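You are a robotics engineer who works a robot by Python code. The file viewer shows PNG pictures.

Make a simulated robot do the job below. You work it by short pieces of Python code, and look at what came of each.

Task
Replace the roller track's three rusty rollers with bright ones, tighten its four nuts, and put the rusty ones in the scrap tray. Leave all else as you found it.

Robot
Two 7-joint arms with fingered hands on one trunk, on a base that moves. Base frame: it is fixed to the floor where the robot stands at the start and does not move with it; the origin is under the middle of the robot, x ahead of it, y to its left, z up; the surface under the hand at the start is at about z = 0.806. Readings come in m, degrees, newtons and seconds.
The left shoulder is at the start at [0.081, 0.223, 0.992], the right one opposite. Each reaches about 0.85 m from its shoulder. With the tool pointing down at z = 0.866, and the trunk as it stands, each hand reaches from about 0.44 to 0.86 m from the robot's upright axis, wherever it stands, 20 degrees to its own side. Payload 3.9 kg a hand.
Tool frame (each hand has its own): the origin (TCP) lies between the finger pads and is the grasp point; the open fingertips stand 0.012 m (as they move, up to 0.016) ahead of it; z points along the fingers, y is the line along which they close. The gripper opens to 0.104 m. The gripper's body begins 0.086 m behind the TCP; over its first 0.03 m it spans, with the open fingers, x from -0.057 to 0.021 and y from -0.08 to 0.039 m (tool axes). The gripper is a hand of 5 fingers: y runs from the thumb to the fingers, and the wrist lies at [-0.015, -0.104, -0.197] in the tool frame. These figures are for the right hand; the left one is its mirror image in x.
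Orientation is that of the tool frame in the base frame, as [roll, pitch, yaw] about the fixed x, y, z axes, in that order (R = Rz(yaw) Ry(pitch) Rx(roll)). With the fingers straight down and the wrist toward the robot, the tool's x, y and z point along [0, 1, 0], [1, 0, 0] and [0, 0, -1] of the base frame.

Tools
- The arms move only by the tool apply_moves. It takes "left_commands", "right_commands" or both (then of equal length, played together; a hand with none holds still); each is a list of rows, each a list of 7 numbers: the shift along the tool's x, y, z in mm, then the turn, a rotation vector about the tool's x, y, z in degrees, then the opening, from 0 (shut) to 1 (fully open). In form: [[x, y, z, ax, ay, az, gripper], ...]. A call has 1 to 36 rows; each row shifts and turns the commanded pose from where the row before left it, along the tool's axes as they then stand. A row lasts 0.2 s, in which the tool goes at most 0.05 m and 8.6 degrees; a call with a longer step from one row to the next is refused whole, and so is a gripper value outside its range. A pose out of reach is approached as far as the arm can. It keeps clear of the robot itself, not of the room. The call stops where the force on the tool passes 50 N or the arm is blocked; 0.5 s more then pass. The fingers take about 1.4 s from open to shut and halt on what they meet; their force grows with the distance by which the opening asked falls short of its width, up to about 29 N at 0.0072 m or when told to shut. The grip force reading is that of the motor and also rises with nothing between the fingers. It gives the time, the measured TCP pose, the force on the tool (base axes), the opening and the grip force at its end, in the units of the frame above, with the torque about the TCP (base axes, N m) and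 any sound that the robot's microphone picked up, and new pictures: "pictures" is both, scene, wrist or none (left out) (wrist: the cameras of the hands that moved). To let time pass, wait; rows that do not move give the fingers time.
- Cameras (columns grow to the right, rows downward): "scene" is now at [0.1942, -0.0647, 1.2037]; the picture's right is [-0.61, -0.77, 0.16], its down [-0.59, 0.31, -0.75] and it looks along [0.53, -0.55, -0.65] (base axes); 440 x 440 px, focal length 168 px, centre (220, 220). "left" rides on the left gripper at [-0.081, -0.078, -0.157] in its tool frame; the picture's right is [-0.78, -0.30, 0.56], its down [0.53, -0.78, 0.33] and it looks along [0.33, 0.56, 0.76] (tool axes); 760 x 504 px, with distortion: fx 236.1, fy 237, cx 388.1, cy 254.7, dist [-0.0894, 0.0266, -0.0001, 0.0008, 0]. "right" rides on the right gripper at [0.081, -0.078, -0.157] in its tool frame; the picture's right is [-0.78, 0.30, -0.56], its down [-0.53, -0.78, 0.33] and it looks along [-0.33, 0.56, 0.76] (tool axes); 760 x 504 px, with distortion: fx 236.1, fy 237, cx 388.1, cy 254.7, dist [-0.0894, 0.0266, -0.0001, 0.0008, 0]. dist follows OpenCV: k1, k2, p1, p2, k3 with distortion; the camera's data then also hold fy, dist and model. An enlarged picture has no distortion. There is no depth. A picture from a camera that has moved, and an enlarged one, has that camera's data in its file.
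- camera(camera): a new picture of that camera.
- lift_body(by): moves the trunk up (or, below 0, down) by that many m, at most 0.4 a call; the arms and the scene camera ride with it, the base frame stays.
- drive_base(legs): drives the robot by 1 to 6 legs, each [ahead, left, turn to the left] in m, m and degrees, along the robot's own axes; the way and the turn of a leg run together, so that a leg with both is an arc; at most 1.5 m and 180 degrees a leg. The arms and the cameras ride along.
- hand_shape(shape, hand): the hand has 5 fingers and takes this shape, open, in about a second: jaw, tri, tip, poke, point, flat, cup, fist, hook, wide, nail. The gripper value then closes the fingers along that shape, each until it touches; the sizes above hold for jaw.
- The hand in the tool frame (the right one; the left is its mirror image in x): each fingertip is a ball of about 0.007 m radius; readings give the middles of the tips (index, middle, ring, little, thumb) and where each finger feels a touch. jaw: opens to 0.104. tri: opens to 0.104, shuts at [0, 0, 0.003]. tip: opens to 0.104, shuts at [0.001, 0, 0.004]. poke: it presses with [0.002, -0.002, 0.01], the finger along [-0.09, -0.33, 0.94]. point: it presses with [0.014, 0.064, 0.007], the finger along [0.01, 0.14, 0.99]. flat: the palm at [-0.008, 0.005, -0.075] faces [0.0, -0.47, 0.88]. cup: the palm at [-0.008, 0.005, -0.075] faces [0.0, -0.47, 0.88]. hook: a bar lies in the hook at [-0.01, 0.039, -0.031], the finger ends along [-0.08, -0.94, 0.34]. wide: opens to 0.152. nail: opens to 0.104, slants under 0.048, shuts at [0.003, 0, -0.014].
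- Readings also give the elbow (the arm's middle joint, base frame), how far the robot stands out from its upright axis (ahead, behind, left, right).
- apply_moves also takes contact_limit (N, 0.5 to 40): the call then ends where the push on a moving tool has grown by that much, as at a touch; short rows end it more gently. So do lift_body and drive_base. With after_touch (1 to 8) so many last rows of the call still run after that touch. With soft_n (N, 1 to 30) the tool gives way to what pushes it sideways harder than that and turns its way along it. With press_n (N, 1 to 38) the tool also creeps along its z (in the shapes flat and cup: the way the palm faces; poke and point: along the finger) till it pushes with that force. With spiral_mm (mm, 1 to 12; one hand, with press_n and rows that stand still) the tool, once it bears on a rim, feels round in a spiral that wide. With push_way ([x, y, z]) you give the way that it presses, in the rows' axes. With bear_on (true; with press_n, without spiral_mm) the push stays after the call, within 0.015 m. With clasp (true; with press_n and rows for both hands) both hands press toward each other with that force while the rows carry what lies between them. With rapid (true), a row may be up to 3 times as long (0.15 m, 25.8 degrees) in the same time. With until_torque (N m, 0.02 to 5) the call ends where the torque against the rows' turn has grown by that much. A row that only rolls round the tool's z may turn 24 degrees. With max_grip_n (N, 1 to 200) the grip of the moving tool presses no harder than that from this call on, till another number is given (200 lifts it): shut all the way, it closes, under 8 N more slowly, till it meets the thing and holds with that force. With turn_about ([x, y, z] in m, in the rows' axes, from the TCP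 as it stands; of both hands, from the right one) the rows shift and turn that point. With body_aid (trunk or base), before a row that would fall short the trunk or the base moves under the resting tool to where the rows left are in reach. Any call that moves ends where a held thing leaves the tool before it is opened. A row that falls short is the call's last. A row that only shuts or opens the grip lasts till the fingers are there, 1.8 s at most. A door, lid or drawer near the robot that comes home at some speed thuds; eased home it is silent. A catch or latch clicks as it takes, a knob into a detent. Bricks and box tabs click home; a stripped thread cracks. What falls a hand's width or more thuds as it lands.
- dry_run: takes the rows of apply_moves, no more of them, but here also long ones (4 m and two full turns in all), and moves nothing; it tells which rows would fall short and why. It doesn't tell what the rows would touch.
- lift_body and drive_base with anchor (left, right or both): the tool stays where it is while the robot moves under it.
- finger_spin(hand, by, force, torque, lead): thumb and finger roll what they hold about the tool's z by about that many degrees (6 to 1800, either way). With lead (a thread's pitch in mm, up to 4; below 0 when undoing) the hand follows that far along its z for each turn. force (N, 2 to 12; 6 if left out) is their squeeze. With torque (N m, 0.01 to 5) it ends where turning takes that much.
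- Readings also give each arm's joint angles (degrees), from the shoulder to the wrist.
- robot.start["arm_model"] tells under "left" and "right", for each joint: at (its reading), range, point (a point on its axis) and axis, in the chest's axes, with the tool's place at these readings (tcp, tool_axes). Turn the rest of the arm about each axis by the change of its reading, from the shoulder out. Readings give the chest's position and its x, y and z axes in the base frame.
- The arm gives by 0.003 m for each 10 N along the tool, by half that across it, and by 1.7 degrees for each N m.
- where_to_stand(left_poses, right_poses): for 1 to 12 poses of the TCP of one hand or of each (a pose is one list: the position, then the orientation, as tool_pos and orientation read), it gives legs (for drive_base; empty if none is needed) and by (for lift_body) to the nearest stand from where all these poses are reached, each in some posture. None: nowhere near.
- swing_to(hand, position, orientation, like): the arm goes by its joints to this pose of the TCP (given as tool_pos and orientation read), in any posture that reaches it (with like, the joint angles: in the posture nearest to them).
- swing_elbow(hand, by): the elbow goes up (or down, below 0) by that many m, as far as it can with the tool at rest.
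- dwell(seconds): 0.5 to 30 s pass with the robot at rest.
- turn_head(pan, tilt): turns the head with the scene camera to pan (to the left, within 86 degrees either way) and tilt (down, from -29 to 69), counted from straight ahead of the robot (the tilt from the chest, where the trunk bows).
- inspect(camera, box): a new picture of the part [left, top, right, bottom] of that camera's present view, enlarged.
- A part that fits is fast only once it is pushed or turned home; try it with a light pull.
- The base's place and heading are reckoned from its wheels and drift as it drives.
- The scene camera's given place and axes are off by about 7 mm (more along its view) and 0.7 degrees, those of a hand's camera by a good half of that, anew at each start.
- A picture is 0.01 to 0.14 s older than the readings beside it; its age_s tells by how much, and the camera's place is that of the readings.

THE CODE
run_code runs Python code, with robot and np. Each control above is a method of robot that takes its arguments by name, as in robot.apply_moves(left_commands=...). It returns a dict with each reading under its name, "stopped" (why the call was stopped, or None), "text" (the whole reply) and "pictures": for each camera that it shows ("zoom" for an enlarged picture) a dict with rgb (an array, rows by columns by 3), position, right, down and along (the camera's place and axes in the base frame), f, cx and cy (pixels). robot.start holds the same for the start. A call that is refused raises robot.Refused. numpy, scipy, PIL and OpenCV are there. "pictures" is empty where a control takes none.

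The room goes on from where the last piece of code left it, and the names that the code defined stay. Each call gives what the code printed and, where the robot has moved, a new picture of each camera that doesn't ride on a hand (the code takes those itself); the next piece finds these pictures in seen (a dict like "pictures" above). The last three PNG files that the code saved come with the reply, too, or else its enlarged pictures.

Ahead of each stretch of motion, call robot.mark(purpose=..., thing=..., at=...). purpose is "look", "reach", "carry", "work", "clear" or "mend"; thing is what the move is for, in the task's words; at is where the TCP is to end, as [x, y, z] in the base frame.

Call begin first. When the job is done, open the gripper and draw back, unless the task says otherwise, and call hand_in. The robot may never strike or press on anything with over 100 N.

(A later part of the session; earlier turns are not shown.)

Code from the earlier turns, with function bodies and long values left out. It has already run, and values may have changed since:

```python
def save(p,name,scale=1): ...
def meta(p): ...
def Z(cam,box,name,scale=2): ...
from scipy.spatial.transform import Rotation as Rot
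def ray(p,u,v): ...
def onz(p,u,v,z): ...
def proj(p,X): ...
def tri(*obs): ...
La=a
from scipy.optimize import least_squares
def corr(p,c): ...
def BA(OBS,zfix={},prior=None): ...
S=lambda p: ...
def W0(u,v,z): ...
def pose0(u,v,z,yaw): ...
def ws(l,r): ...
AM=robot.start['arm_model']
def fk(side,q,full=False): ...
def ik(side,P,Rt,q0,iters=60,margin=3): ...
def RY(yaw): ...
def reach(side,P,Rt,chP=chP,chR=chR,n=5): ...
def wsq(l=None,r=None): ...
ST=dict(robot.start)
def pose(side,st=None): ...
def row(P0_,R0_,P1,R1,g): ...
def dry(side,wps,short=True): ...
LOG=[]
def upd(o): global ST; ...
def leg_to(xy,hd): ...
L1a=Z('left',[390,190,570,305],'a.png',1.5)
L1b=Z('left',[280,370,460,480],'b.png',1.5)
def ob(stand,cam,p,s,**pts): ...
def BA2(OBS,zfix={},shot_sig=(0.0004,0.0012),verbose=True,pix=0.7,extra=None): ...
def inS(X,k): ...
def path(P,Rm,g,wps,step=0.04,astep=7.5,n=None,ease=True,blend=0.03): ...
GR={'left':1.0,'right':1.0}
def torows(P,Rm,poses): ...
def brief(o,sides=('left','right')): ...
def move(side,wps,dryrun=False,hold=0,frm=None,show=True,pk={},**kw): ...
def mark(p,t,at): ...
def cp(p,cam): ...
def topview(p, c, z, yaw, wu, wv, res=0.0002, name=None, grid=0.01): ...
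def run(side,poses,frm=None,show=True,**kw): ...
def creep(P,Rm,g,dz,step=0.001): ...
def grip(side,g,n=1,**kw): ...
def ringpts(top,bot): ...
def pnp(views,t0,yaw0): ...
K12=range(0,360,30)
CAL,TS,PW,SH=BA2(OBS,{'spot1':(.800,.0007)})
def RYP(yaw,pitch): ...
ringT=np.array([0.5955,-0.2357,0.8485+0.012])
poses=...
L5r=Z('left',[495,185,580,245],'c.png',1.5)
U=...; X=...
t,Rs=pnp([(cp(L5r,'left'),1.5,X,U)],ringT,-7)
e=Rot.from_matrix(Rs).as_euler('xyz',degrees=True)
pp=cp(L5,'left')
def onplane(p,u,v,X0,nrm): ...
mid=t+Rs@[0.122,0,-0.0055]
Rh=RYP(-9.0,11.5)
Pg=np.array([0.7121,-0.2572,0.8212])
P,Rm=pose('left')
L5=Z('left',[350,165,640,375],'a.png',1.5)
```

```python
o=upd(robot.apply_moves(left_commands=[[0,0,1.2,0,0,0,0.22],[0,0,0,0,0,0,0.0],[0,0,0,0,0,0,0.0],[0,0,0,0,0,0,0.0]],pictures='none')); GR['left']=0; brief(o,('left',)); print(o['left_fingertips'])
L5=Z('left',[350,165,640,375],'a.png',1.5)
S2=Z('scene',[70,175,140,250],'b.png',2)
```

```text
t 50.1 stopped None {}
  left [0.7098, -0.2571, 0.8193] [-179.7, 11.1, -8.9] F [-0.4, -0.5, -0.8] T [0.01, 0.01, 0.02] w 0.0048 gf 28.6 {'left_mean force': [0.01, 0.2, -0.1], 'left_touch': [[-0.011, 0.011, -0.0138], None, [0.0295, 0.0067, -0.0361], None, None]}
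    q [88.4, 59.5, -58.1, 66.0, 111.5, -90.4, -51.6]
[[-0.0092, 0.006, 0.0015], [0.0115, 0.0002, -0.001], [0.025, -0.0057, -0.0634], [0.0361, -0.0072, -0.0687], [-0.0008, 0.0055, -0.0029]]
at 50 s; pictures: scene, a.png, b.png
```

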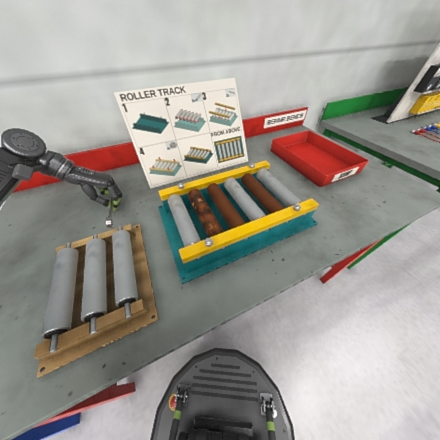

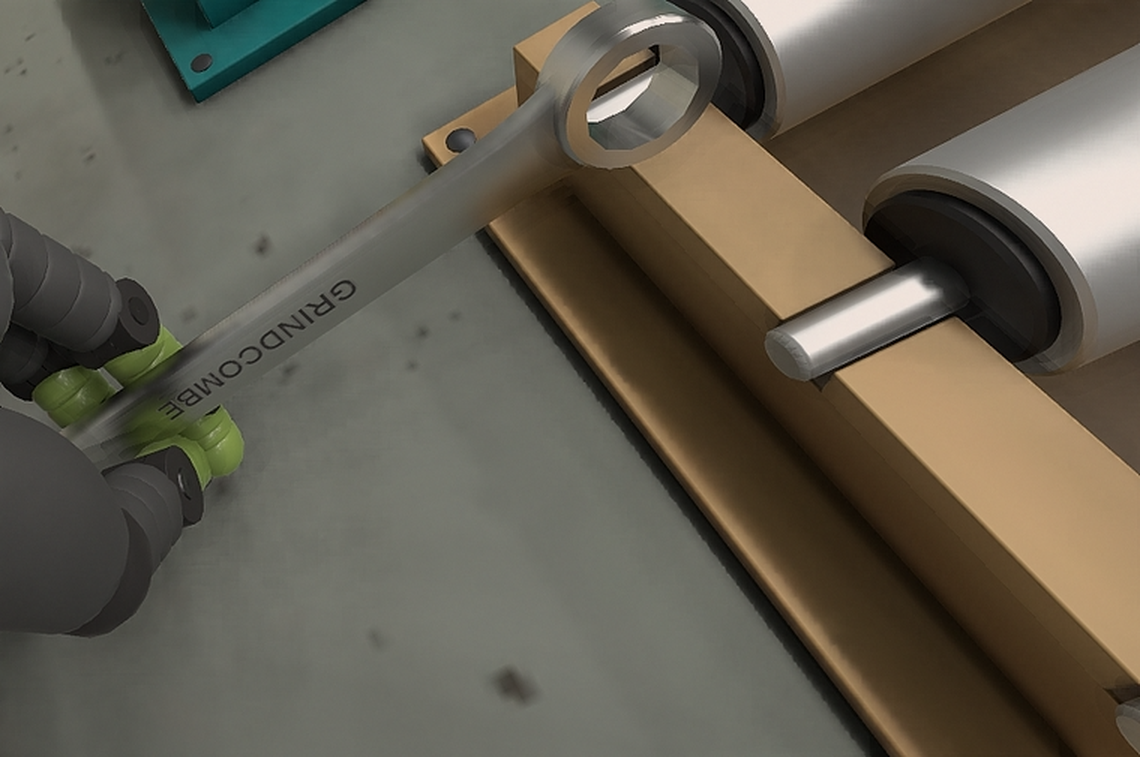

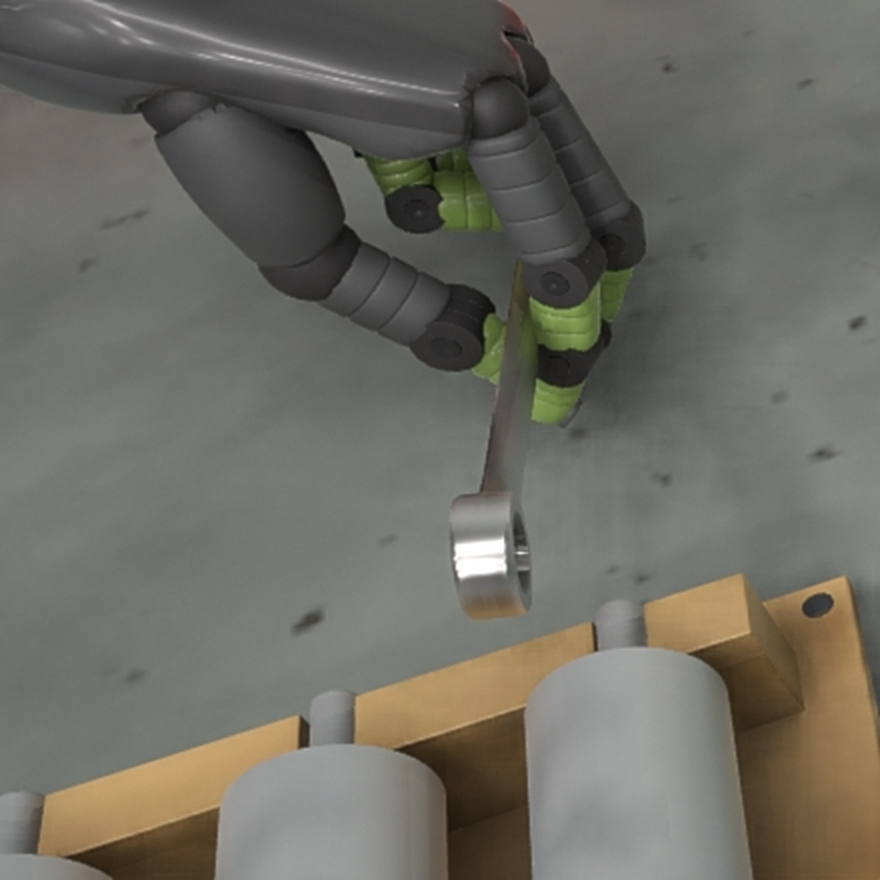

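```python
L6r=Z('left',[485,150,565,225],'a.png',1.5)
S6r=Z('scene',[95,205,125,235],'b.png',2)
def trackframe(k):
    s={n:inS(PW['s'+n],k) for n in('NL','NR','FL','FR')}
    c=np.mean(list(s.values()),0); dv=(s['NL']-s['NR']+s['FL']-s['FR'])/2; du=(s['FL']-s['NL']+s['FR']-s['NR'])/2
    a=(np.arctan2(du[1],du[0])+np.arctan2(-dv[0],dv[1]))/2
    print('centre',c,'yaw',np.degrees(a),'du',np.linalg.norm(du),'dv',np.linalg.norm(dv)); return c,a
TC,TA=trackframe(1)
def toT(X): d=np.array(X)-np.r_[TC[:2],0]; return Rot.from_euler('z',-TA).apply(d)
def fromT(u,v,z): return Rot.from_euler('z',TA).apply([u,v,z])+np.r_[TC[:2],0]
for k in PW: print(k,toT(inS(PW[k],1)),end='; ')
def hexfit(p,cam,pts,z,s=1.5,k=None):
    cs=np.array([onz(cp(p,cam),u/s,v/s,z) for u,v in pts]); c=cs.mean(0); d=cs-c
    a=np.degrees(np.angle(np.exp(6j*np.arctan2(d[:,1],d[:,0])).sum())/6); return c,np.linalg.norm(d,axis=1)*1000,(a-np.degrees(TA))%60
print()
print('NR',hexfit(L1a,'left',[(746,544),(786,563),(788,606),(749,627),(709,607),(708,564)],0.8855))
print('NL',hexfit(L1b,'left',[(883,295),(913,326),(910,370),(877,386),(847,354),(851,310)],0.8855))
print('FR',hexfit(L1a,'left',[(104,240),(124,254),(122,279),(99,293),(80,280),(83,254)],0.8855))
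print('FL',hexfit(La,'left',[(602,247),(645,268),(612,311),(531,329),(488,307),(524,264)],0.8855))
```

```text
centre [ 0.4829 -0.5732  0.889 ] yaw -7.530659980224116 du 0.21981642135489807 dv 0.24781295525807898
sFL [0.1097 0.1238 0.8892]; fbo [0.1229 0.1893 0.8775]; fbi [0.0972 0.1894 0.8774]; fbil [0.0973 0.1895 0.86  ]; fwil [0.0974 0.1893 0.8074]; rvFL [0.1321 0.2019 0.8071]; nbi [-0.0972  0.1895  0.878 ]; nbo [-0.1227  0.1897  0.8779]; sNL [-0.1099  0.124   0.8895]; nbol [-0.1228  0.1896  0.8606]; nwl [-0.1223  0.1896  0.8086]; rvNL [-0.1316  0.2023  0.8073]; nbRi [-0.0973 -0.1896  0.8768]; nbRo [-0.123  -0.1897  0.8768]; rvNR [-0.1322 -0.2017  0.8061]; ring [0.1576 0.37   0.8108]; jawL [0.3535 0.3844 0.8053]; jawR [0.3581 0.3667 0.8056]; spot1 [0.1401 0.4053 0.7998]; spot2 [0.1819 0.3378 0.7994]; kNL [-0.1814  0.4769  0.8065]; kNR [-0.1815  0.2831  0.8062]; kFL [0.082  0.4768 0.8062]; wNLo [-0.168   0.4691  0.838 ]; wNRo [-0.1682  0.2902  0.8375]; wNLi [-0.1488  0.469   0.838 ]; wFRo [0.0687 0.2897 0.8367]; wFLo [0.069  0.4689 0.8378]; spot3 [-0.2208  0.38    0.8001]; spot4 [-0.232   0.3472  0.8003]; kFR [0.0823 0.2827 0.8055]; sNR [-0.1099 -0.1239  0.8886]; sFR [ 0.1101 -0.1239  0.8887]; fbRo [ 0.1221 -0.1898  0.8773]; fbRi [ 0.0967 -0.1895  0.8772]; lab1 [-0.0184 -0.3938  0.8116]; lab2 [-0.0187 -0.5123  0.8414]; tNL [-0.0165 -0.3472  0.852 ]; tNR [-0.0132 -0.5632  0.8508]; tFL [ 0.2885 -0.3478  0.8519]; tFR [ 0.296  -0.5686  0.847 ]; 
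NR (array([ 0.3572, -0.6808,  0.8855]), array([9.9095, 9.6268, 9.5952, 9.9766, 9.74  , 9.702 ]), np.float64(0.5488581601328768))
NL (array([ 0.3898, -0.4359,  0.8855]), array([ 9.3666,  9.905 ,  9.1485,  9.4265, 10.0562,  9.2025]), np.float64(3.5180901008973695))
FR (array([ 0.5747, -0.7098,  0.8855]), array([ 9.9707,  8.7857, 10.2631,  9.7239,  8.9137, 10.1303]), np.float64(57.0180422113358))
FL (array([ 0.6081, -0.4656,  0.8855]), array([9.6285, 9.6482, 9.7828, 9.8198, 9.9639, 9.8182]), np.float64(0.8590179761980243))
at 50 s; pictures: a.png, b.png
```

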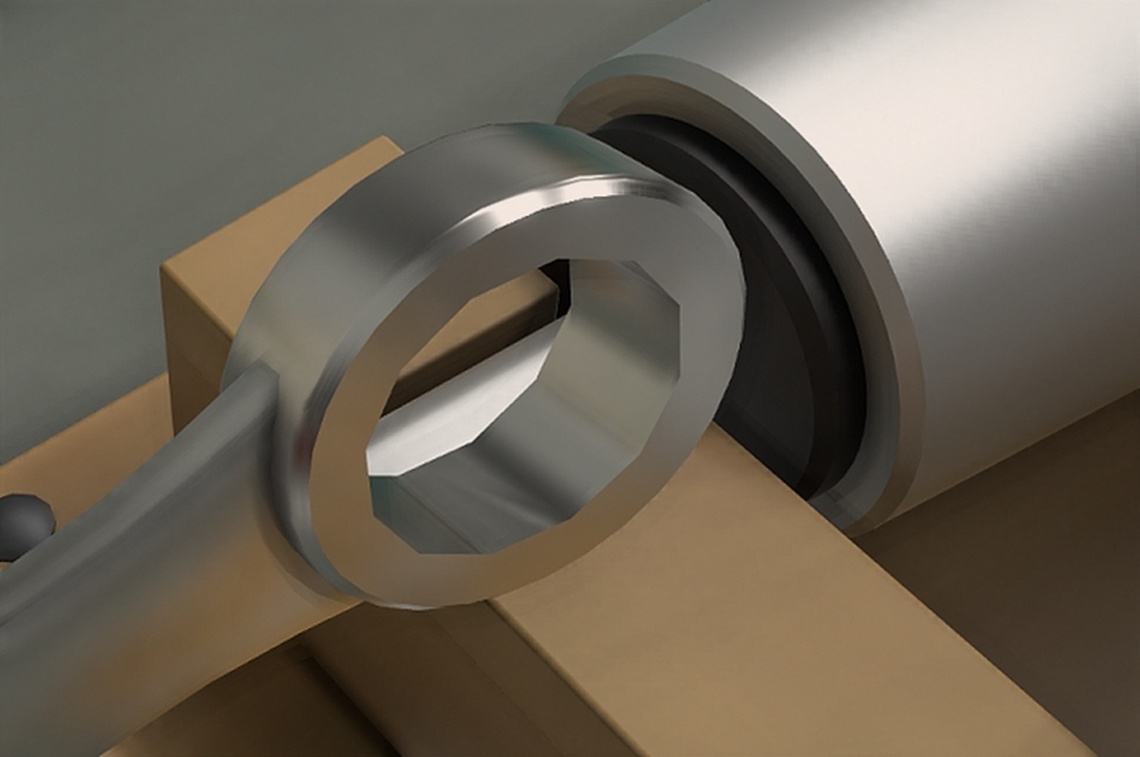

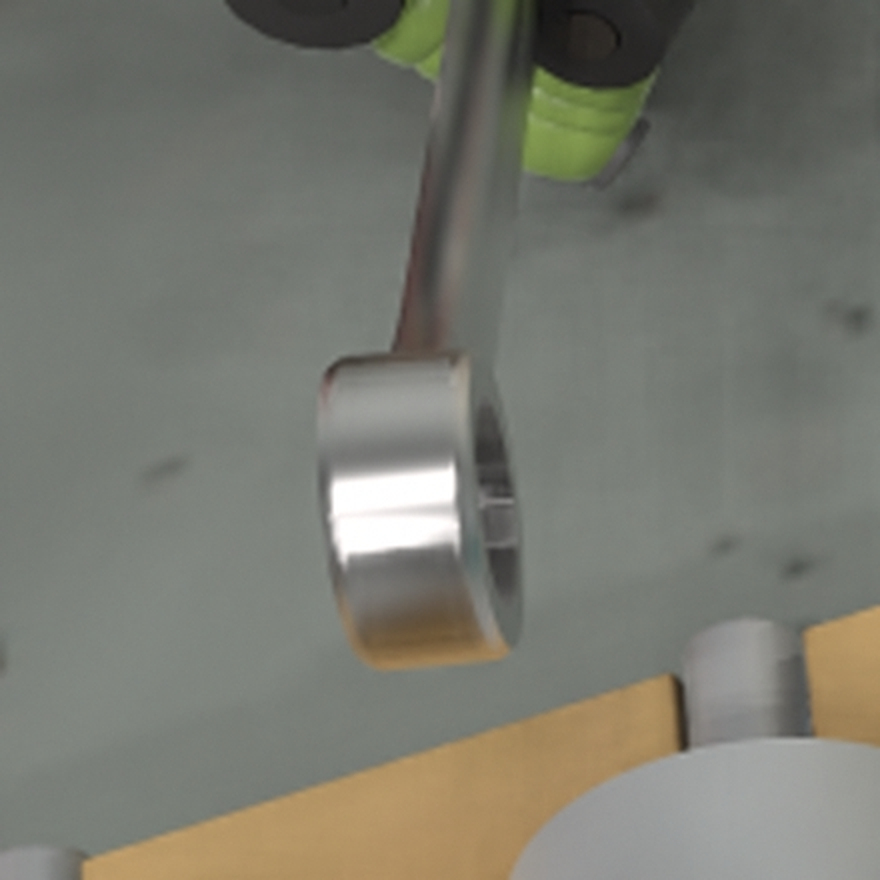

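```python
def pnp2(views,t0,R0_,show=True):
    def res(x): return np.concatenate([(proj(p,(Rot.from_rotvec(x[3:]).as_matrix()@R0_@X.T).T+x[:3])-U/s).ravel() for p,s,X,U in views])
    s=least_squares(res,np.r_[t0,0,0,0],x_scale=[1e-3]*3+[1e-2]*3); Rr=Rot.from_rotvec(s.x[3:]).as_matrix()@R0_
    if show: print('  pnp',s.x[:3],'rpy',Rot.from_matrix(Rr).as_euler('xyz',degrees=True),'rms',np.sqrt(np.mean(s.fun**2)).round(2))
    return s.x[:3],Rr
X,U=ringpts(dict(zip(K12,[(374,515),(418,554),(489,554),(568,519),(641,454),(680,376),(679,307),(635,260),(557,260),(470,300),(396,371),(366,448)])),{60:(398,475),90:(471,442),120:(537,379),150:(570,306)})
t,Rs=pnp2([(cp(L6r,'left'),1.5,X,U)],[0.6,-0.24,0.87],Rot.from_euler('xyz',[-85,11,-9],degrees=True).as_matrix())
P,Rm=pose('left'); tS=Rm.T@(t-P); RS=Rm.T@Rs; print('in hand',tS,'\n',RS)
print('shank at hand',tS+RS@[0.12,0,-0.0055],'head',tS+RS@[0.19,0,-0.0055], 'head world',t+Rs@[0.19,0,-0.0055])
# stand search
def rel(stand,u,v,z,Rt):
    u0,v0,hd=stand; Ri=Rot.from_euler('z',-hd,degrees=True).as_matrix(); return Ri@np.array([u-u0,v-v0,z]),Ri@Rt
def margin(side,q): lo,hi=np.array(AM[side]['range']).T; return np.minimum(q-lo,hi-q).min()
def ok(stand,side,u,v,z,Rt):
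    P_,R_=rel(stand,u,v,z,Rt); q,e=reach(side,P_,R_,n=3); return e<1e-3
def report(stand):
    print('stand',stand)
    for n,(u,v) in dict(NL=(-.11,.124),NR=(-.11,-.124),FL=(.11,.124),FR=(.11,-.124)).items():
        print(' ',n,'R spanner h180..345',''.join('#' if ok(stand,'right',u+.18*np.cos(np.radians(h)),v+.18*np.sin(np.radians(h)),.888,RY(h-180)) else '.' for h in range(180,346,15)),
          'L spin yaw0..120',''.join('#' if ok(stand,'left',u,v,.87,RY(y)) else '.' for y in range(0,121,15)),'R spin yaw60..180',''.join('#' if ok(stand,'right',u,v,.87,RY(y)) else '.' for y in range(60,181,15)))
    print('  bars L',[ok(stand,'left',u,0,.87,RY(90)) for u in(-.19,-.11,.11,.18)],'R',[ok(stand,'right',u,0,.87,RY(90)) for u in(-.19,-.11,.11,.18)])
    print('  tray',[ok(stand,'right',.11,v,z,RY(180)) for v in(-.39,-.45,-.51) for z in(.83,.92)],'rack',[ok(stand,'left',-.05,v,.84,RY(0)) for v in(.32,.38,.44)],'trackL',[ok(stand,'left',0,v,z,RY(0)) for v in(.093,-.093) for z in (.86,.93)],'trackR',[ok(stand,'right',0,v,.86,RY(180)) for v in(.093,-.093)])
for st in[(-0.52,-0.08,0),(-0.52,0.0,0),(-0.55,-0.12,8)]: report(st)
```

```text
pnp [ 0.5978 -0.2474  0.8655] rpy [-73.9209  12.1751  -7.9374] rms 0.82
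in hand [-0.1189  0.0076 -0.0238] 
 [[ 0.9997 -0.0226 -0.0107]
 [-0.0163 -0.2685 -0.9631]
 [ 0.0189  0.963  -0.2688]]
shank at hand [ 0.0011  0.0109 -0.02  ] head [ 0.0711  0.0098 -0.0187] head world [ 0.7807 -0.2782  0.8239]
stand (-0.52, -0.08, 0)
  NL R spanner h180..345 ...######### L spin yaw0..120 #####...# R spin yaw60..180 ..#######
  NR R spanner h180..345 .......##### L spin yaw0..120 ######### R spin yaw60..180 #########
  FL R spanner h180..345 ..#######... L spin yaw0..120 ######### R spin yaw60..180 ...####..
  FR R spanner h180..345 ##########.. L spin yaw0..120 ######### R spin yaw60..180 #########
  bars L [np.False_, np.True_, np.True_, np.True_] R [np.True_, np.True_, np.True_, np.True_]
  tray [np.True_, np.True_, np.True_, np.True_, np.False_, np.False_] rack [np.True_, np.True_, np.True_] trackL [np.True_, np.True_, np.True_, np.True_] trackR [np.True_, np.True_]
stand (-0.52, 0.0, 0)
  NL R spanner h180..345 ..########## L spin yaw0..120 ######### R spin yaw60..180 #########
  NR R spanner h180..345 ......###### L spin yaw0..120 ######### R spin yaw60..180 #########
  FL R spanner h180..345 .########... L spin yaw0..120 ######### R spin yaw60..180 #########
  FR R spanner h180..345 ##########.. L spin yaw0..120 ######### R spin yaw60..180 #########
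  bars L [np.True_, np.True_, np.True_, np.True_] R [np.True_, np.True_, np.True_, np.True_]
  tray [np.True_, np.False_, np.False_, np.False_, np.False_, np.False_] rack [np.True_, np.True_, np.True_] trackL [np.True_, np.True_, np.True_, np.True_] trackR [np.True_, np.True_]
stand (-0.55, -0.12, 8)
  NL R spanner h180..345 ...######### L spin yaw0..120 ######### R spin yaw60..180 .########
  NR R spanner h180..345 .......##### L spin yaw0..120 ######### R spin yaw60..180 #########
  FL R spanner h180..345 ..#######... L spin yaw0..120 .######## R spin yaw60..180 ...####..
  FR R spanner h180..345 ##########.. L spin yaw0..120 .######## R spin yaw60..180 #########
  bars L [np.False_, np.True_, np.True_, np.True_] R [np.True_, np.True_, np.True_, np.True_]
  tray [np.True_, np.True_, np.True_, np.True_, np.False_, np.False_] rack [np.True_, np.True_, np.False_] trackL [np.True_, np.True_, np.True_, np.True_] trackR [np.True_, np.True_]
at 50 s; pictures: none, as the robot has not moved
```

```python
def track_ik(side,q0,poses,chP=chP,chR=chR):
    q=np.array(q0,float); qs=[];em=0
    for P_,R_ in poses:
        q,e=ik(side,chR.T@(P_-chP),chR.T@R_,q,iters=30,margin=0.5); qs.append(q.copy()); em=max(em,e)
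    return np.array(qs),em
def torobot(P_,R_,st=None):
    x,y,h=st or ST['robot x, y, heading']; Ri=Rot.from_euler('z',-h,degrees=True).as_matrix(); return Ri@(np.array(P_)-[x,y,0]),Ri@R_
def toworld(P_,R_,st=None):
    x,y,h=st or ST['robot x, y, heading']; Ri=Rot.from_euler('z',h,degrees=True).as_matrix(); return Ri@np.array(P_)+[x,y,0],Ri@R_
Pl,Rl=torobot(*pose('left')); Pr,Rr=torobot(*pose('right')); print(Pl,Pr)
qL=ST['left_joint angles']; qR=ST['right_joint angles']
res=[]
for x,y,z in[(0.5,-0.05,0.96),(0.55,-0.05,0.96),(0.55,-0.12,0.96),(0.6,-0.05,0.96),(0.5,-0.12,0.96)]:
  for s in(135,150,165,180,195):
    for roll in(0,-20):
        Rsp=Rot.from_euler('xyz',[roll,0,s],degrees=True).as_matrix(); ringP=np.array([x,y,z])
        RL=Rsp@RS.T; PL=ringP-RL@tS; RR_=Rsp@RY(0); PR=ringP
        midR=Rot.from_euler('xyz',[-50,0,(s+20)/2],degrees=True).as_matrix()@RS.T
        pl=[(a,b) for a,b,_ in path(Pl,Rl,0,[(Pl+[0,0,0.1],Rl,0),((Pl+PL)/2+[0.05,0,0.06],midR,0),(PL,RL,0)],astep=12,step=0.06)]
        ql,el=track_ik('left',qL,pl); pr=[(a,b) for a,b,_ in path(Pr,Rr,0,[(PR,RR_,0)],astep=12,step=0.06)]; qr,er=track_ik('right',qR,pr)
        print((x,y),s,roll,'L %.3f m%.0f'%(el,margin('left',ql[-1])),ql[-1].round(),'R %.3f m%.0f'%(er,margin('right',qr[-1])),qr[-1].round())
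```

```text
[0.5622 0.3891 0.8193] [ 0.3503 -0.4216  0.999 ]
(0.5, -0.05) 135 0 L 0.000 m19 [105.  33. -69.  97. 128. -96. 117.] R 0.000 m0 [-27. 146.  59. 109. 115. -44.  22.]
(0.5, -0.05) 135 -20 L 0.000 m13 [ 112.   29.  -70.  101.  117. -102.  124.] R 0.000 m0 [-12. 146.  37. 123.  79. -10.  57.]
(0.5, -0.05) 150 0 L 0.000 m30 [104.  36. -67. 108. 124. -85. 136.] R 0.000 m0 [-28. 146.  57. 104. 131. -43.  -6.]
(0.5, -0.05) 150 -20 L 0.000 m19 [113.  28. -70. 108. 115. -96. 145.] R 0.000 m12 [-27. 135.  53. 116. 127. -20.  -9.]
(0.5, -0.05) 165 0 L 0.000 m13 [105.  35. -67. 117. 115. -76. 159.] R 0.000 m0 [-32. 146.  60.  98. 141. -50. -29.]
(0.5, -0.05) 165 -20 L 0.000 m6 [114.  25. -70. 112. 112. -92. 166.] R 0.000 m13 [-38. 134.  62. 107. 149. -34. -42.]
(0.5, -0.05) 180 0 L 0.000 m1 [ 137.   33. -101.  123.  122.  -45.  171.] R 0.000 m0 [-41. 146.  70.  92. 143. -61. -43.]
(0.5, -0.05) 180 -20 L 0.000 m1 [ 146.   21. -104.  113.  130.  -62.  171.] R 0.000 m1 [-42. 138.  64.  97. 163. -48. -64.]
(0.5, -0.05) 195 0 L 0.000 m1 [ 166.   15. -126.  124.  146.  -19.  171.] R 0.019 m0 [-49. 146.  79.  86. 141. -72. -55.]
(0.5, -0.05) 195 -20 L 0.000 m1 [ 166.    7. -122.  111.  152.  -45.  171.] R 0.000 m0 [-50. 142.  72.  85. 164. -65. -73.]
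(0.55, -0.05) 135 0 L 0.000 m13 [ 104.   28.  -68.   84.  125. -102.  110.] R 0.000 m0 [-41. 146.  72.  98. 108. -53.  18.]
(0.55, -0.05) 135 -20 L 0.000 m9 [ 111.   25.  -70.   89.  113. -106.  116.] R 0.000 m0 [-21. 146.  41. 113. 101. -12.  31.]
(0.55, -0.05) 150 0 L 0.000 m25 [103.  32. -66.  97. 122. -90. 130.] R 0.000 m0 [-43. 146.  73.  92. 121. -54.  -6.]
(0.55, -0.05) 150 -20 L 0.000 m15 [ 111.   25.  -69.   97.  112. -100.  137.] R 0.000 m9 [-36. 138.  58. 105. 133. -25. -18.]
(0.55, -0.05) 165 0 L 0.000 m21 [103.  32. -66. 106. 114. -80. 151.] R 0.002 m0 [-56. 146.  90.  86. 119. -67. -22.]
(0.55, -0.05) 165 -20 L 0.000 m14 [111.  23. -69. 102. 109. -95. 158.] R 0.000 m9 [-44. 138.  65.  95. 152. -39. -48.]
(0.55, -0.05) 180 0 L 0.000 m0 [114.  32. -79. 113. 109. -65. 172.] R 0.039 m0 [-52. 146.  83.  80. 132. -69. -42.]
(0.55, -0.05) 180 -20 L 0.000 m1 [131.  21. -92. 104. 119. -75. 171.] R 0.000 m0 [-47. 143.  67.  83. 164. -55. -67.]
(0.55, -0.05) 195 0 L 0.000 m0 [ 156.   18. -123.  115.  139.  -26.  172.] R 0.071 m0 [-65. 146. 103.  75. 123. -83. -49.]
(0.55, -0.05) 195 -20 L 0.000 m1 [ 157.    8. -120.  102.  144.  -52.  171.] R 0.019 m0 [-66. 146.  94.  72. 147. -76. -66.]
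(0.55, -0.12) 135 0 L 0.000 m16 [105.  18. -68.  79. 122. -99. 114.] R 0.000 m2 [-23. 145.  45. 100. 132. -41.  -3.]
(0.55, -0.12) 135 -20 L 0.000 m11 [ 111.   14.  -71.   83.  111. -104.  119.] R 0.000 m14 [-21. 133.  42. 113. 117. -18.   5.]
(0.55, -0.12) 150 0 L 0.000 m28 [104.  21. -67.  92. 117. -87. 134.] R 0.000 m4 [-28. 143.  51.  94. 141. -48. -25.]
(0.55, -0.12) 150 -20 L 0.000 m17 [111.  14. -70.  90. 109. -98. 140.] R 0.000 m18 [-33. 129.  54. 104. 142. -31. -33.]
(0.55, -0.12) 165 0 L 0.000 m16 [104.  20. -67. 101. 108. -78. 156.] R 0.000 m3 [-33. 144.  54.  87. 149. -57. -45.]
(0.55, -0.12) 165 -20 L 0.000 m11 [112.  11. -70.  94. 105. -94. 161.] R 0.000 m6 [-39. 131.  59.  94. 158. -45. -58.]
(0.55, -0.12) 180 0 L 0.000 m1 [129.  20. -95. 106. 118. -50. 171.] R 0.000 m0 [-37. 146.  57.  79. 155. -67. -62.]
(0.55, -0.12) 180 -20 L 0.000 m1 [135.   9. -96.  95. 122. -70. 171.] R 0.000 m1 [-46. 136.  65.  82. 163. -62. -71.]
(0.55, -0.12) 195 0 L 0.000 m1 [ 157.    5. -122.  107.  146.  -24.  171.] R 0.000 m0 [-54. 146.  83.  71. 139. -85. -65.]
(0.55, -0.12) 195 -20 L 0.000 m1 [ 157.   -4. -119.   91.  149.  -52.  171.] R 0.000 m1 [-54. 142.  72.  69. 163. -80. -80.]
(0.6, -0.05) 135 0 L 0.000 m7 [ 105.   21.  -67.   68.  121. -108.  102.] R 0.033 m0 [-65. 146. 103.  87.  89. -72.  15.]
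(0.6, -0.05) 135 -20 L 0.000 m6 [ 111.   20.  -70.   76.  108. -109.  107.] R 0.000 m0 [-30. 146.  49. 101. 113. -17.  14.]
(0.6, -0.05) 150 0 L 0.000 m20 [103.  27. -65.  83. 119. -95. 123.] R 0.042 m0 [-65. 146. 102.  81. 100. -71.  -4.]
(0.6, -0.05) 150 -20 L 0.000 m12 [ 110.   21.  -69.   85.  108. -103.  128.] R 0.000 m5 [-43. 142.  63.  93. 137. -30. -26.]
(0.6, -0.05) 165 0 L 0.000 m28 [102.  28. -65.  95. 113. -84. 144.] R 0.066 m0 [-62. 146.  98.  75. 112. -71. -24.]
(0.6, -0.05) 165 -20 L 0.000 m17 [110.  20. -69.  91. 106. -98. 149.] R 0.000 m3 [-49. 144.  69.  81. 154. -45. -53.]
(0.6, -0.05) 180 0 L 0.000 m6 [102.  26. -65. 102. 102. -77. 166.] R 0.094 m0 [-54. 146.  81.  69. 132. -69. -45.]
(0.6, -0.05) 180 -20 L 0.000 m3 [110.  16. -69.  93. 101. -95. 169.] R 0.015 m0 [-52. 146.  69.  73. 164. -59. -70.]
(0.6, -0.05) 195 0 L 0.000 m1 [ 145.   20. -117.  106.  131.  -36.  171.] R 0.126 m0 [-54. 146.  80.  64. 138. -75. -60.]
(0.6, -0.05) 195 -20 L 0.000 m1 [ 146.   10. -113.   92.  134.  -60.  171.] R 0.043 m0 [-56. 146.  75.  69. 164. -71. -79.]
(0.5, -0.12) 135 0 L 0.000 m22 [105.  22. -69.  92. 125. -93. 121.] R 0.000 m5 [-15. 142.  42. 111. 129. -39.   4.]
(0.5, -0.12) 135 -20 L 0.000 m15 [ 112.   17.  -71.   95.  114. -100.  128.] R 0.000 m15 [-10. 132.  34. 124. 109. -16.  16.]
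(0.5, -0.12) 150 0 L 0.000 m30 [104.  24. -68. 103. 119. -82. 142.] R 0.000 m8 [-21. 139.  48. 106. 139. -45. -19.]
(0.5, -0.12) 150 -20 L 0.000 m20 [113.  16. -71. 101. 112. -95. 149.] R 0.000 m23 [-24. 124.  48. 115. 138. -28. -26.]
(0.5, -0.12) 165 0 L 0.000 m8 [105.  22. -68. 111. 108. -74. 164.] R 0.000 m8 [-26. 139.  51. 100. 147. -53. -40.]
(0.5, -0.12) 165 -20 L 0.000 m3 [114.  12. -71. 104. 108. -91. 169.] R 0.000 m8 [-32. 126.  54. 106. 156. -41. -54.]
(0.5, -0.12) 180 0 L 0.000 m1 [ 144.   18. -107.  115.  128.  -36.  171.] R 0.000 m6 [-31. 141.  54.  93. 154. -62. -58.]
(0.5, -0.12) 180 -20 L 0.000 m1 [ 148.    8. -105.  103.  134.  -58.  171.] R 0.000 m1 [-40. 130.  60.  95. 163. -56. -69.]
(0.5, -0.12) 195 0 L 0.000 m1 [ 165.    2. -123.  115.  154.  -17.  171.] R 0.000 m2 [-34. 145.  55.  86. 159. -72. -73.]
(0.5, -0.12) 195 -20 L 0.000 m1 [ 166.   -5. -120.  100.  158.  -46.  171.] R 0.000 m0 [-49. 135.  70.  85. 164. -73. -77.]
at 50 s; pictures: none, as the robot has not moved
```

```python
Rsp_r=Rot.from_euler('xyz',[0,0,150],degrees=True).as_matrix(); ring_r=np.array([0.53,-0.12,0.965])
RL=Rsp_r@RS.T; PL=ring_r-RL@tS
midR=Rot.from_euler('xyz',[-55,3,85],degrees=True).as_matrix()@RS.T
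w_r=[(Pl+[-0.005,0,0.10],Rl),((Pl+PL)/2+[0.07,0,0.09],midR),(PL,RL)]
wps=[toworld(a,b)+(0,) for a,b in w_r]
move('left',wps,dryrun=True,pk=dict(blend=0.06))
P,Rm=pose('left')
for p_,r_,g_ in path(P,Rm,0,wps,blend=0.06)[::2]: print(toT(p_),'ring',toT(p_+r_@tS),'head',toT(p_+r_@(tS+RS@[0.2,0,0])))
```

```text
23 rows: every row is in reach
left fingertips at the last pose, as now bent (base frame): [[0.317, -0.554, 0.962], [0.31, -0.535, 0.967], [0.36, -0.5, 0.99], [0.36, -0.488, 0.993], [0.318, -0.545, 0.964]]
[0.183  0.3434 0.831 ] ring [0.0708 0.3383 0.8772] head [0.2663 0.3369 0.835 ]
[0.1775 0.34   0.8965] ring [0.0654 0.332  0.9427] head [0.2609 0.3354 0.9004]
[0.1499 0.292  0.9356] ring [0.0428 0.2558 0.9801] head [0.2323 0.3053 0.9397]
[0.1212 0.2395 0.9516] ring [0.0262 0.1752 0.9916] head [0.1983 0.2713 0.9576]
[0.0924 0.1872 0.9675] ring [0.0158 0.0988 1.0005] head [0.16   0.2354 0.9771]
[0.0562 0.141  0.9777] ring [0.004  0.0356 1.0082] head [0.1119 0.2026 0.9866]
[0.0146 0.1104 0.9782] ring [-0.0117 -0.0033  1.0119] head [0.0589 0.1813 0.9809]
[-0.027   0.087   0.9752] ring [-0.0273 -0.0294  1.0102] head [0.0046 0.1643 0.9717]
[-0.0685  0.0635  0.9722] ring [-0.0427 -0.0512  1.0031] head [-0.0518  0.1451  0.9657]
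[-0.1101  0.04    0.9692] ring [-0.0598 -0.0685  0.9909] head [-0.1092  0.1233  0.963 ]
[-0.1516  0.0165  0.9662] ring [-0.0801 -0.0813  0.9745] head [-0.1664  0.0987  0.9636]
[-0.1724  0.0048  0.9647] ring [-0.0919 -0.0863  0.965 ] head [-0.1947  0.0853  0.965 ]
at 50 s; pictures: scene
```

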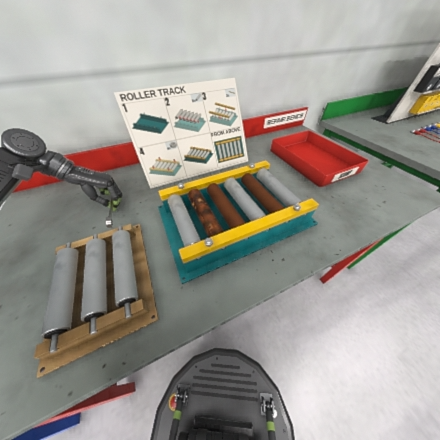

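```python
mark('carry','spanner',wps[-1][0])
o=move('left',wps,pk=dict(blend=0.06))
B=fromT(-0.525,-0.06,0)[:2]; hB=np.degrees(TA); lg=leg_to(B,hB); print(lg)
mark('carry','spanner',toworld(PL,RL,[B[0],B[1],hB])[0])
o=upd(robot.drive_base(legs=[lg])); brief(o); print(o['robot x, y, heading'],o['chest position'],o['chest axes'])
S3=o['pictures']['scene']; save(S3,'a.png',2.2)
L7=robot.camera(camera='left')['pictures']['left']; save(L7,'b.png',1.5)
R7=robot.camera(camera='right')['pictures']['right']; save(R7,'c.png',1.5)
```

```text
t 52.2 stopped stopped in row 9 (left hand): the held thing left the tool; the commanded pose is now the measured one {}
  left [0.6412, -0.3422, 0.9499] [-169.6, 9.7, 17.9] F [-0.7, -1.0, 0.6] T [-0.02, -0.03, -0.01] w 0.0 gf 19.0 {}
    q [106.8, 53.1, -61.9, 84.1, 98.7, -93.5, 1.1]
    err mm [328.6114 203.6341 -14.7648] deg [-37.5567 -59.5202 -77.6236] new keys {"left joints allow a turn about the tool's z of": [60.0, -140.0], 'stopped in row 9 (left hand)': 'the held thing left the tool; the commanded pose is now the measured one'}
[0.05771124604493706, -0.3360437260462906, 29.069340019775886]
t 54.9 stopped None {}
  left [0.5432, -0.3612, 0.9512] [-169.5, 9.6, 47.1] F [0.0, -0.1, -0.2] T [0.02, -0.02, 0.0] w 0.0 gf 29.0 {}
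    q [106.7, 53.1, -61.9, 84.0, 98.8, -93.5, 0.9]
  right [0.246, -1.03, 0.9985] [-179.9, -0.1, 82.4] F [0.6, 0.2, -0.2] T [0.01, -0.02, 0.0] w 0.1036 gf 0.1 {}
    q [62.1, 128.0, -24.4, 122.3, 118.8, -63.2, 13.4]
[-0.0419, -0.5625, -7.9] [-0.0001, -0.5676, 1.0015] [[0.9595, -0.1274, -0.2514], [0.1318, 0.9913, 0.0008], [0.2492, -0.0339, 0.9679]]
at 55 s; pictures: scene, a.png, b.png, c.png
```

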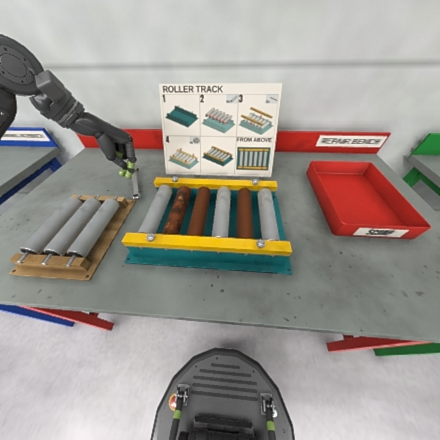

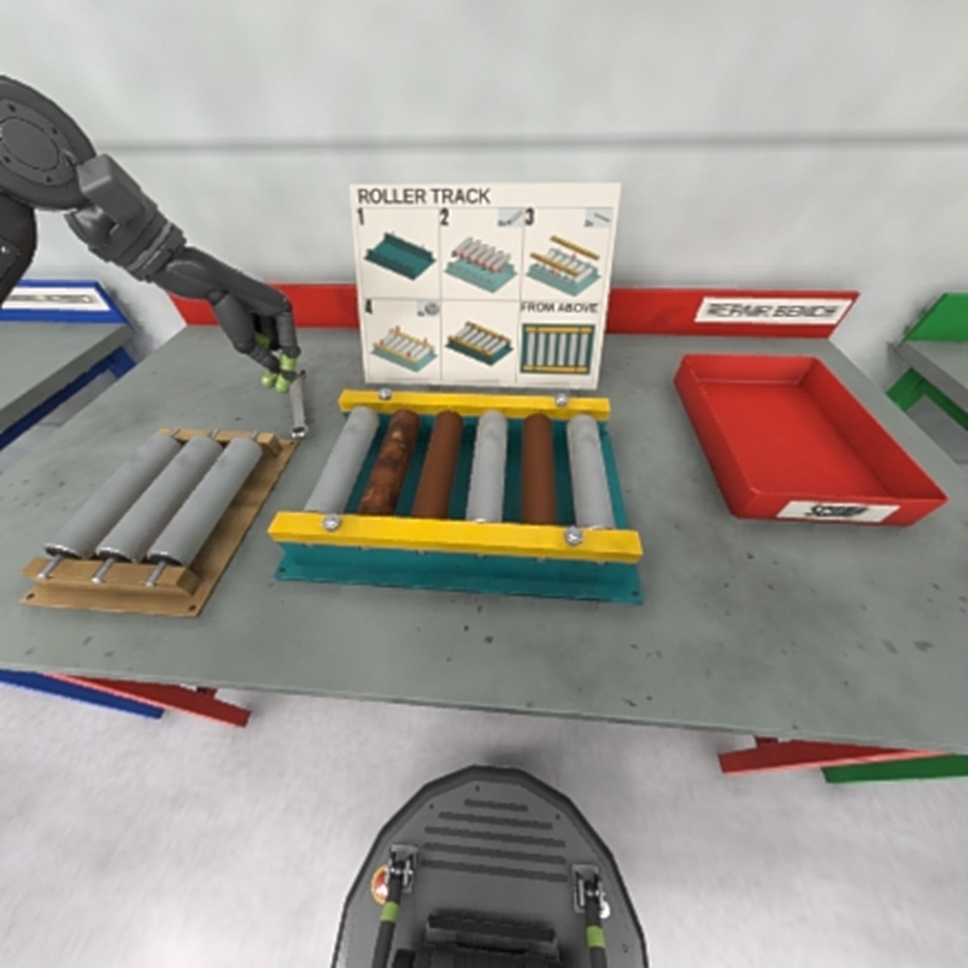

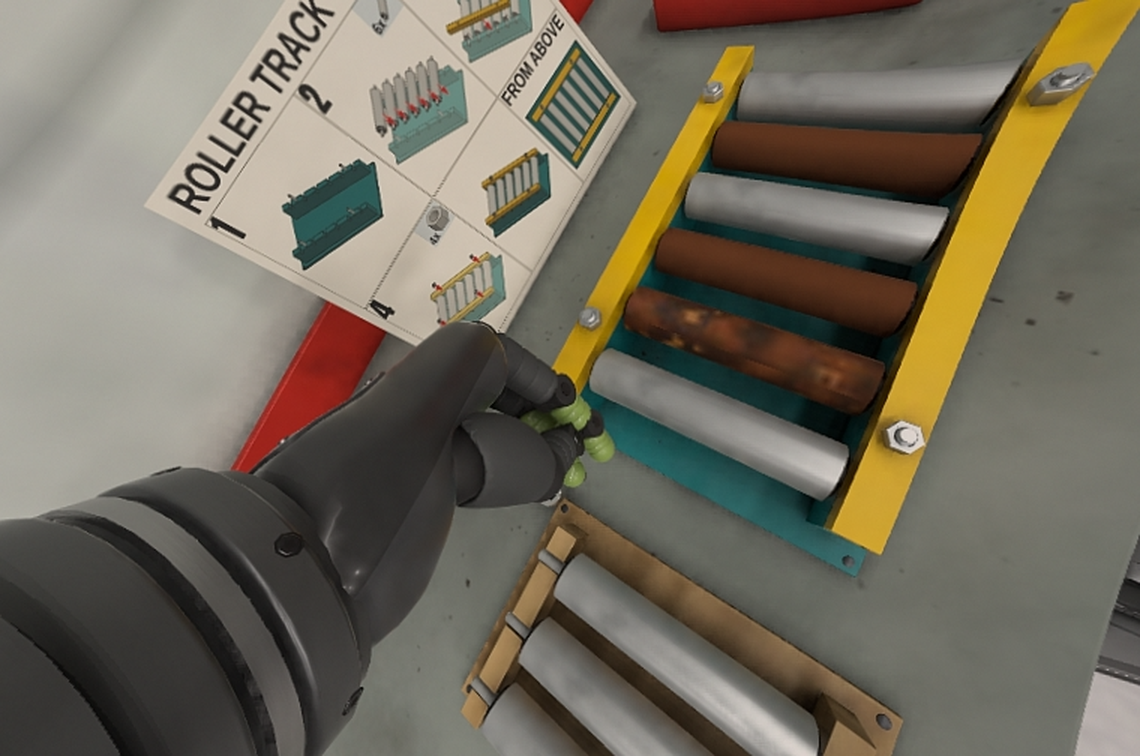

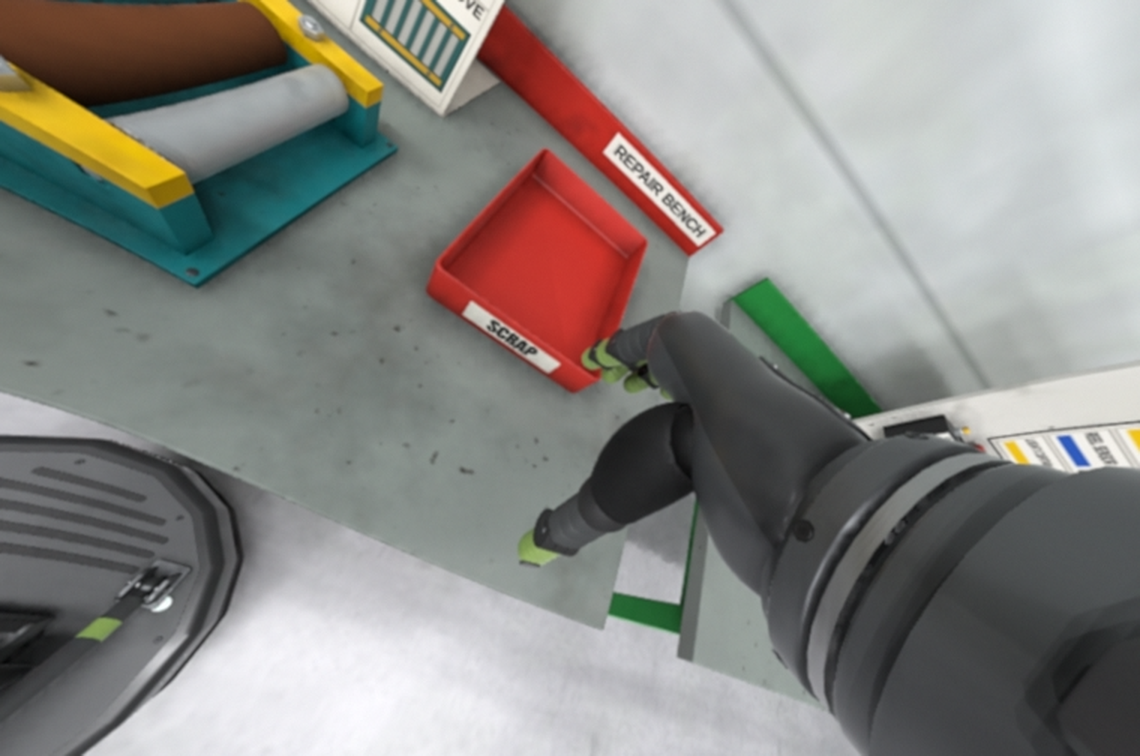

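```python
print(LOG[-2]['text'][-500:])
S3a=Z('scene',[105,150,175,220],'a.png',2)
S3b=Z('scene',[5,180,140,290],'b.png',2)
S3c=Z('scene',[115,160,300,285],'c.png',2.4)
```

```text
4]
right_elbow: [-0.2997, -0.5913, 1.1381]
left joints allow a turn about the tool's z of: [60.0, -140.0]
trunk travel left (down, up): [-0.124, 0.267]
robot x, y, heading: [0.0265, -0.2343, -36.6]
stands out: [0.628, 0.44, 0.55, 0.558]
chest position: [0.0691, -0.258, 1.0]
chest axes: [[0.7754, -0.5793, -0.2513], [0.5982, 0.8014, -0.0014], [0.2022, -0.1492, 0.9679]]
head pan, tilt: [5.0, 35.0]
stopped in row 9 (left hand): the held thing left the tool; the commanded pose is now the measured one
at 55 s; pictures: a.png, b.png, c.png
```

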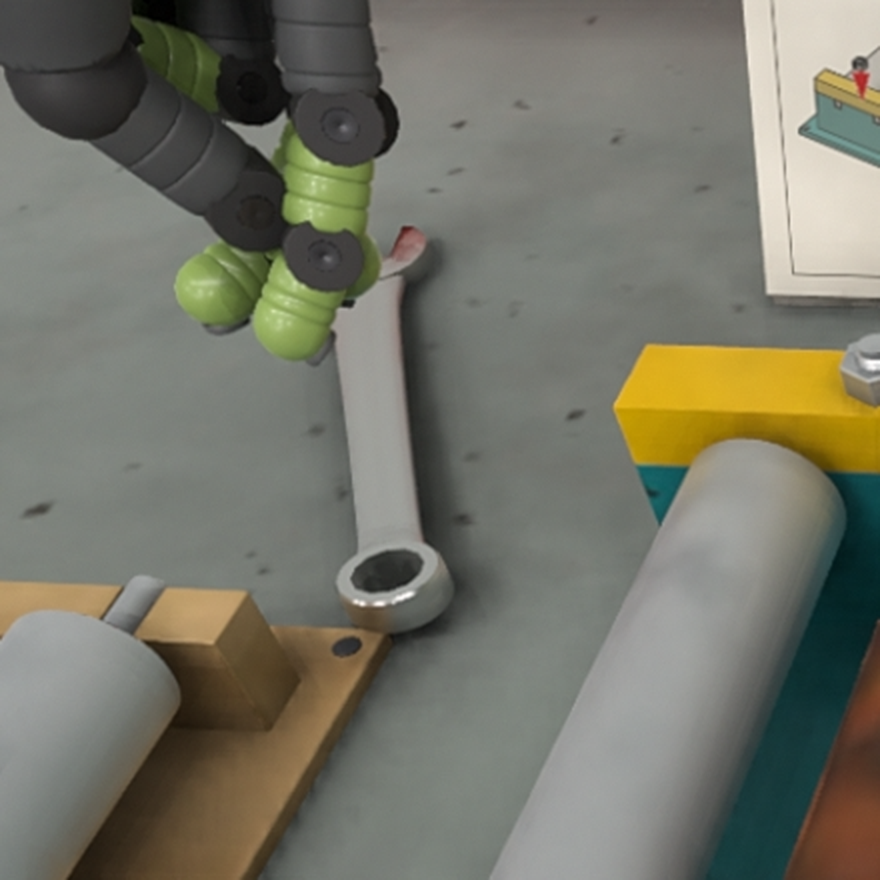

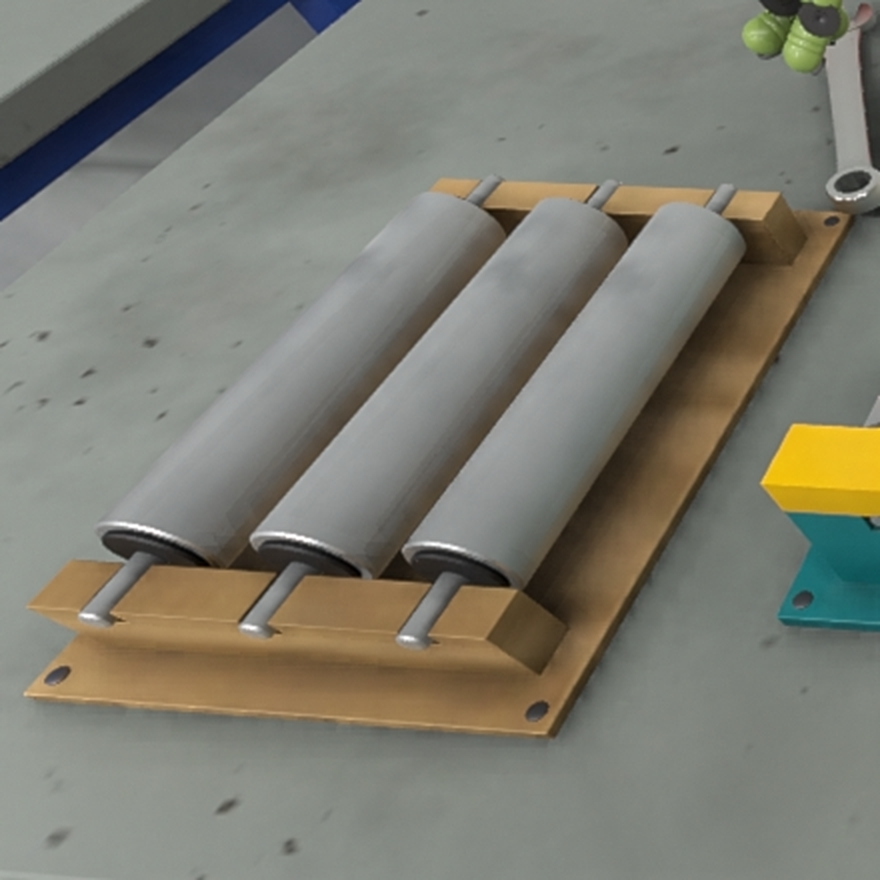

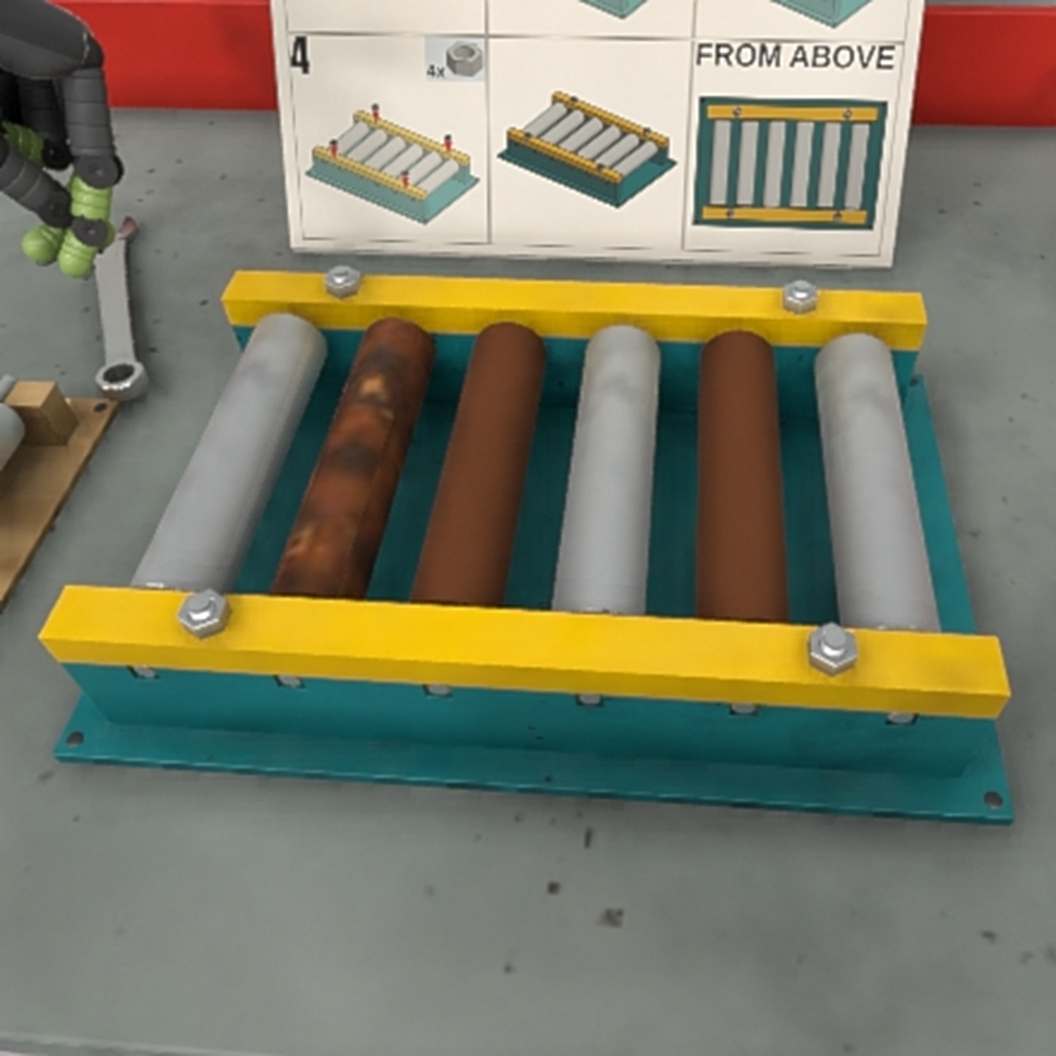

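```python
L7a=Z('left',[365,160,640,400],'a.png',1.5)
L7b=Z('left',[440,0,760,130],'b.png',1.5)
R7a=Z('right',[70,0,280,200],'c.png',1.5)
```

```text
at 55 s; pictures: a.png, b.png, c.png
```

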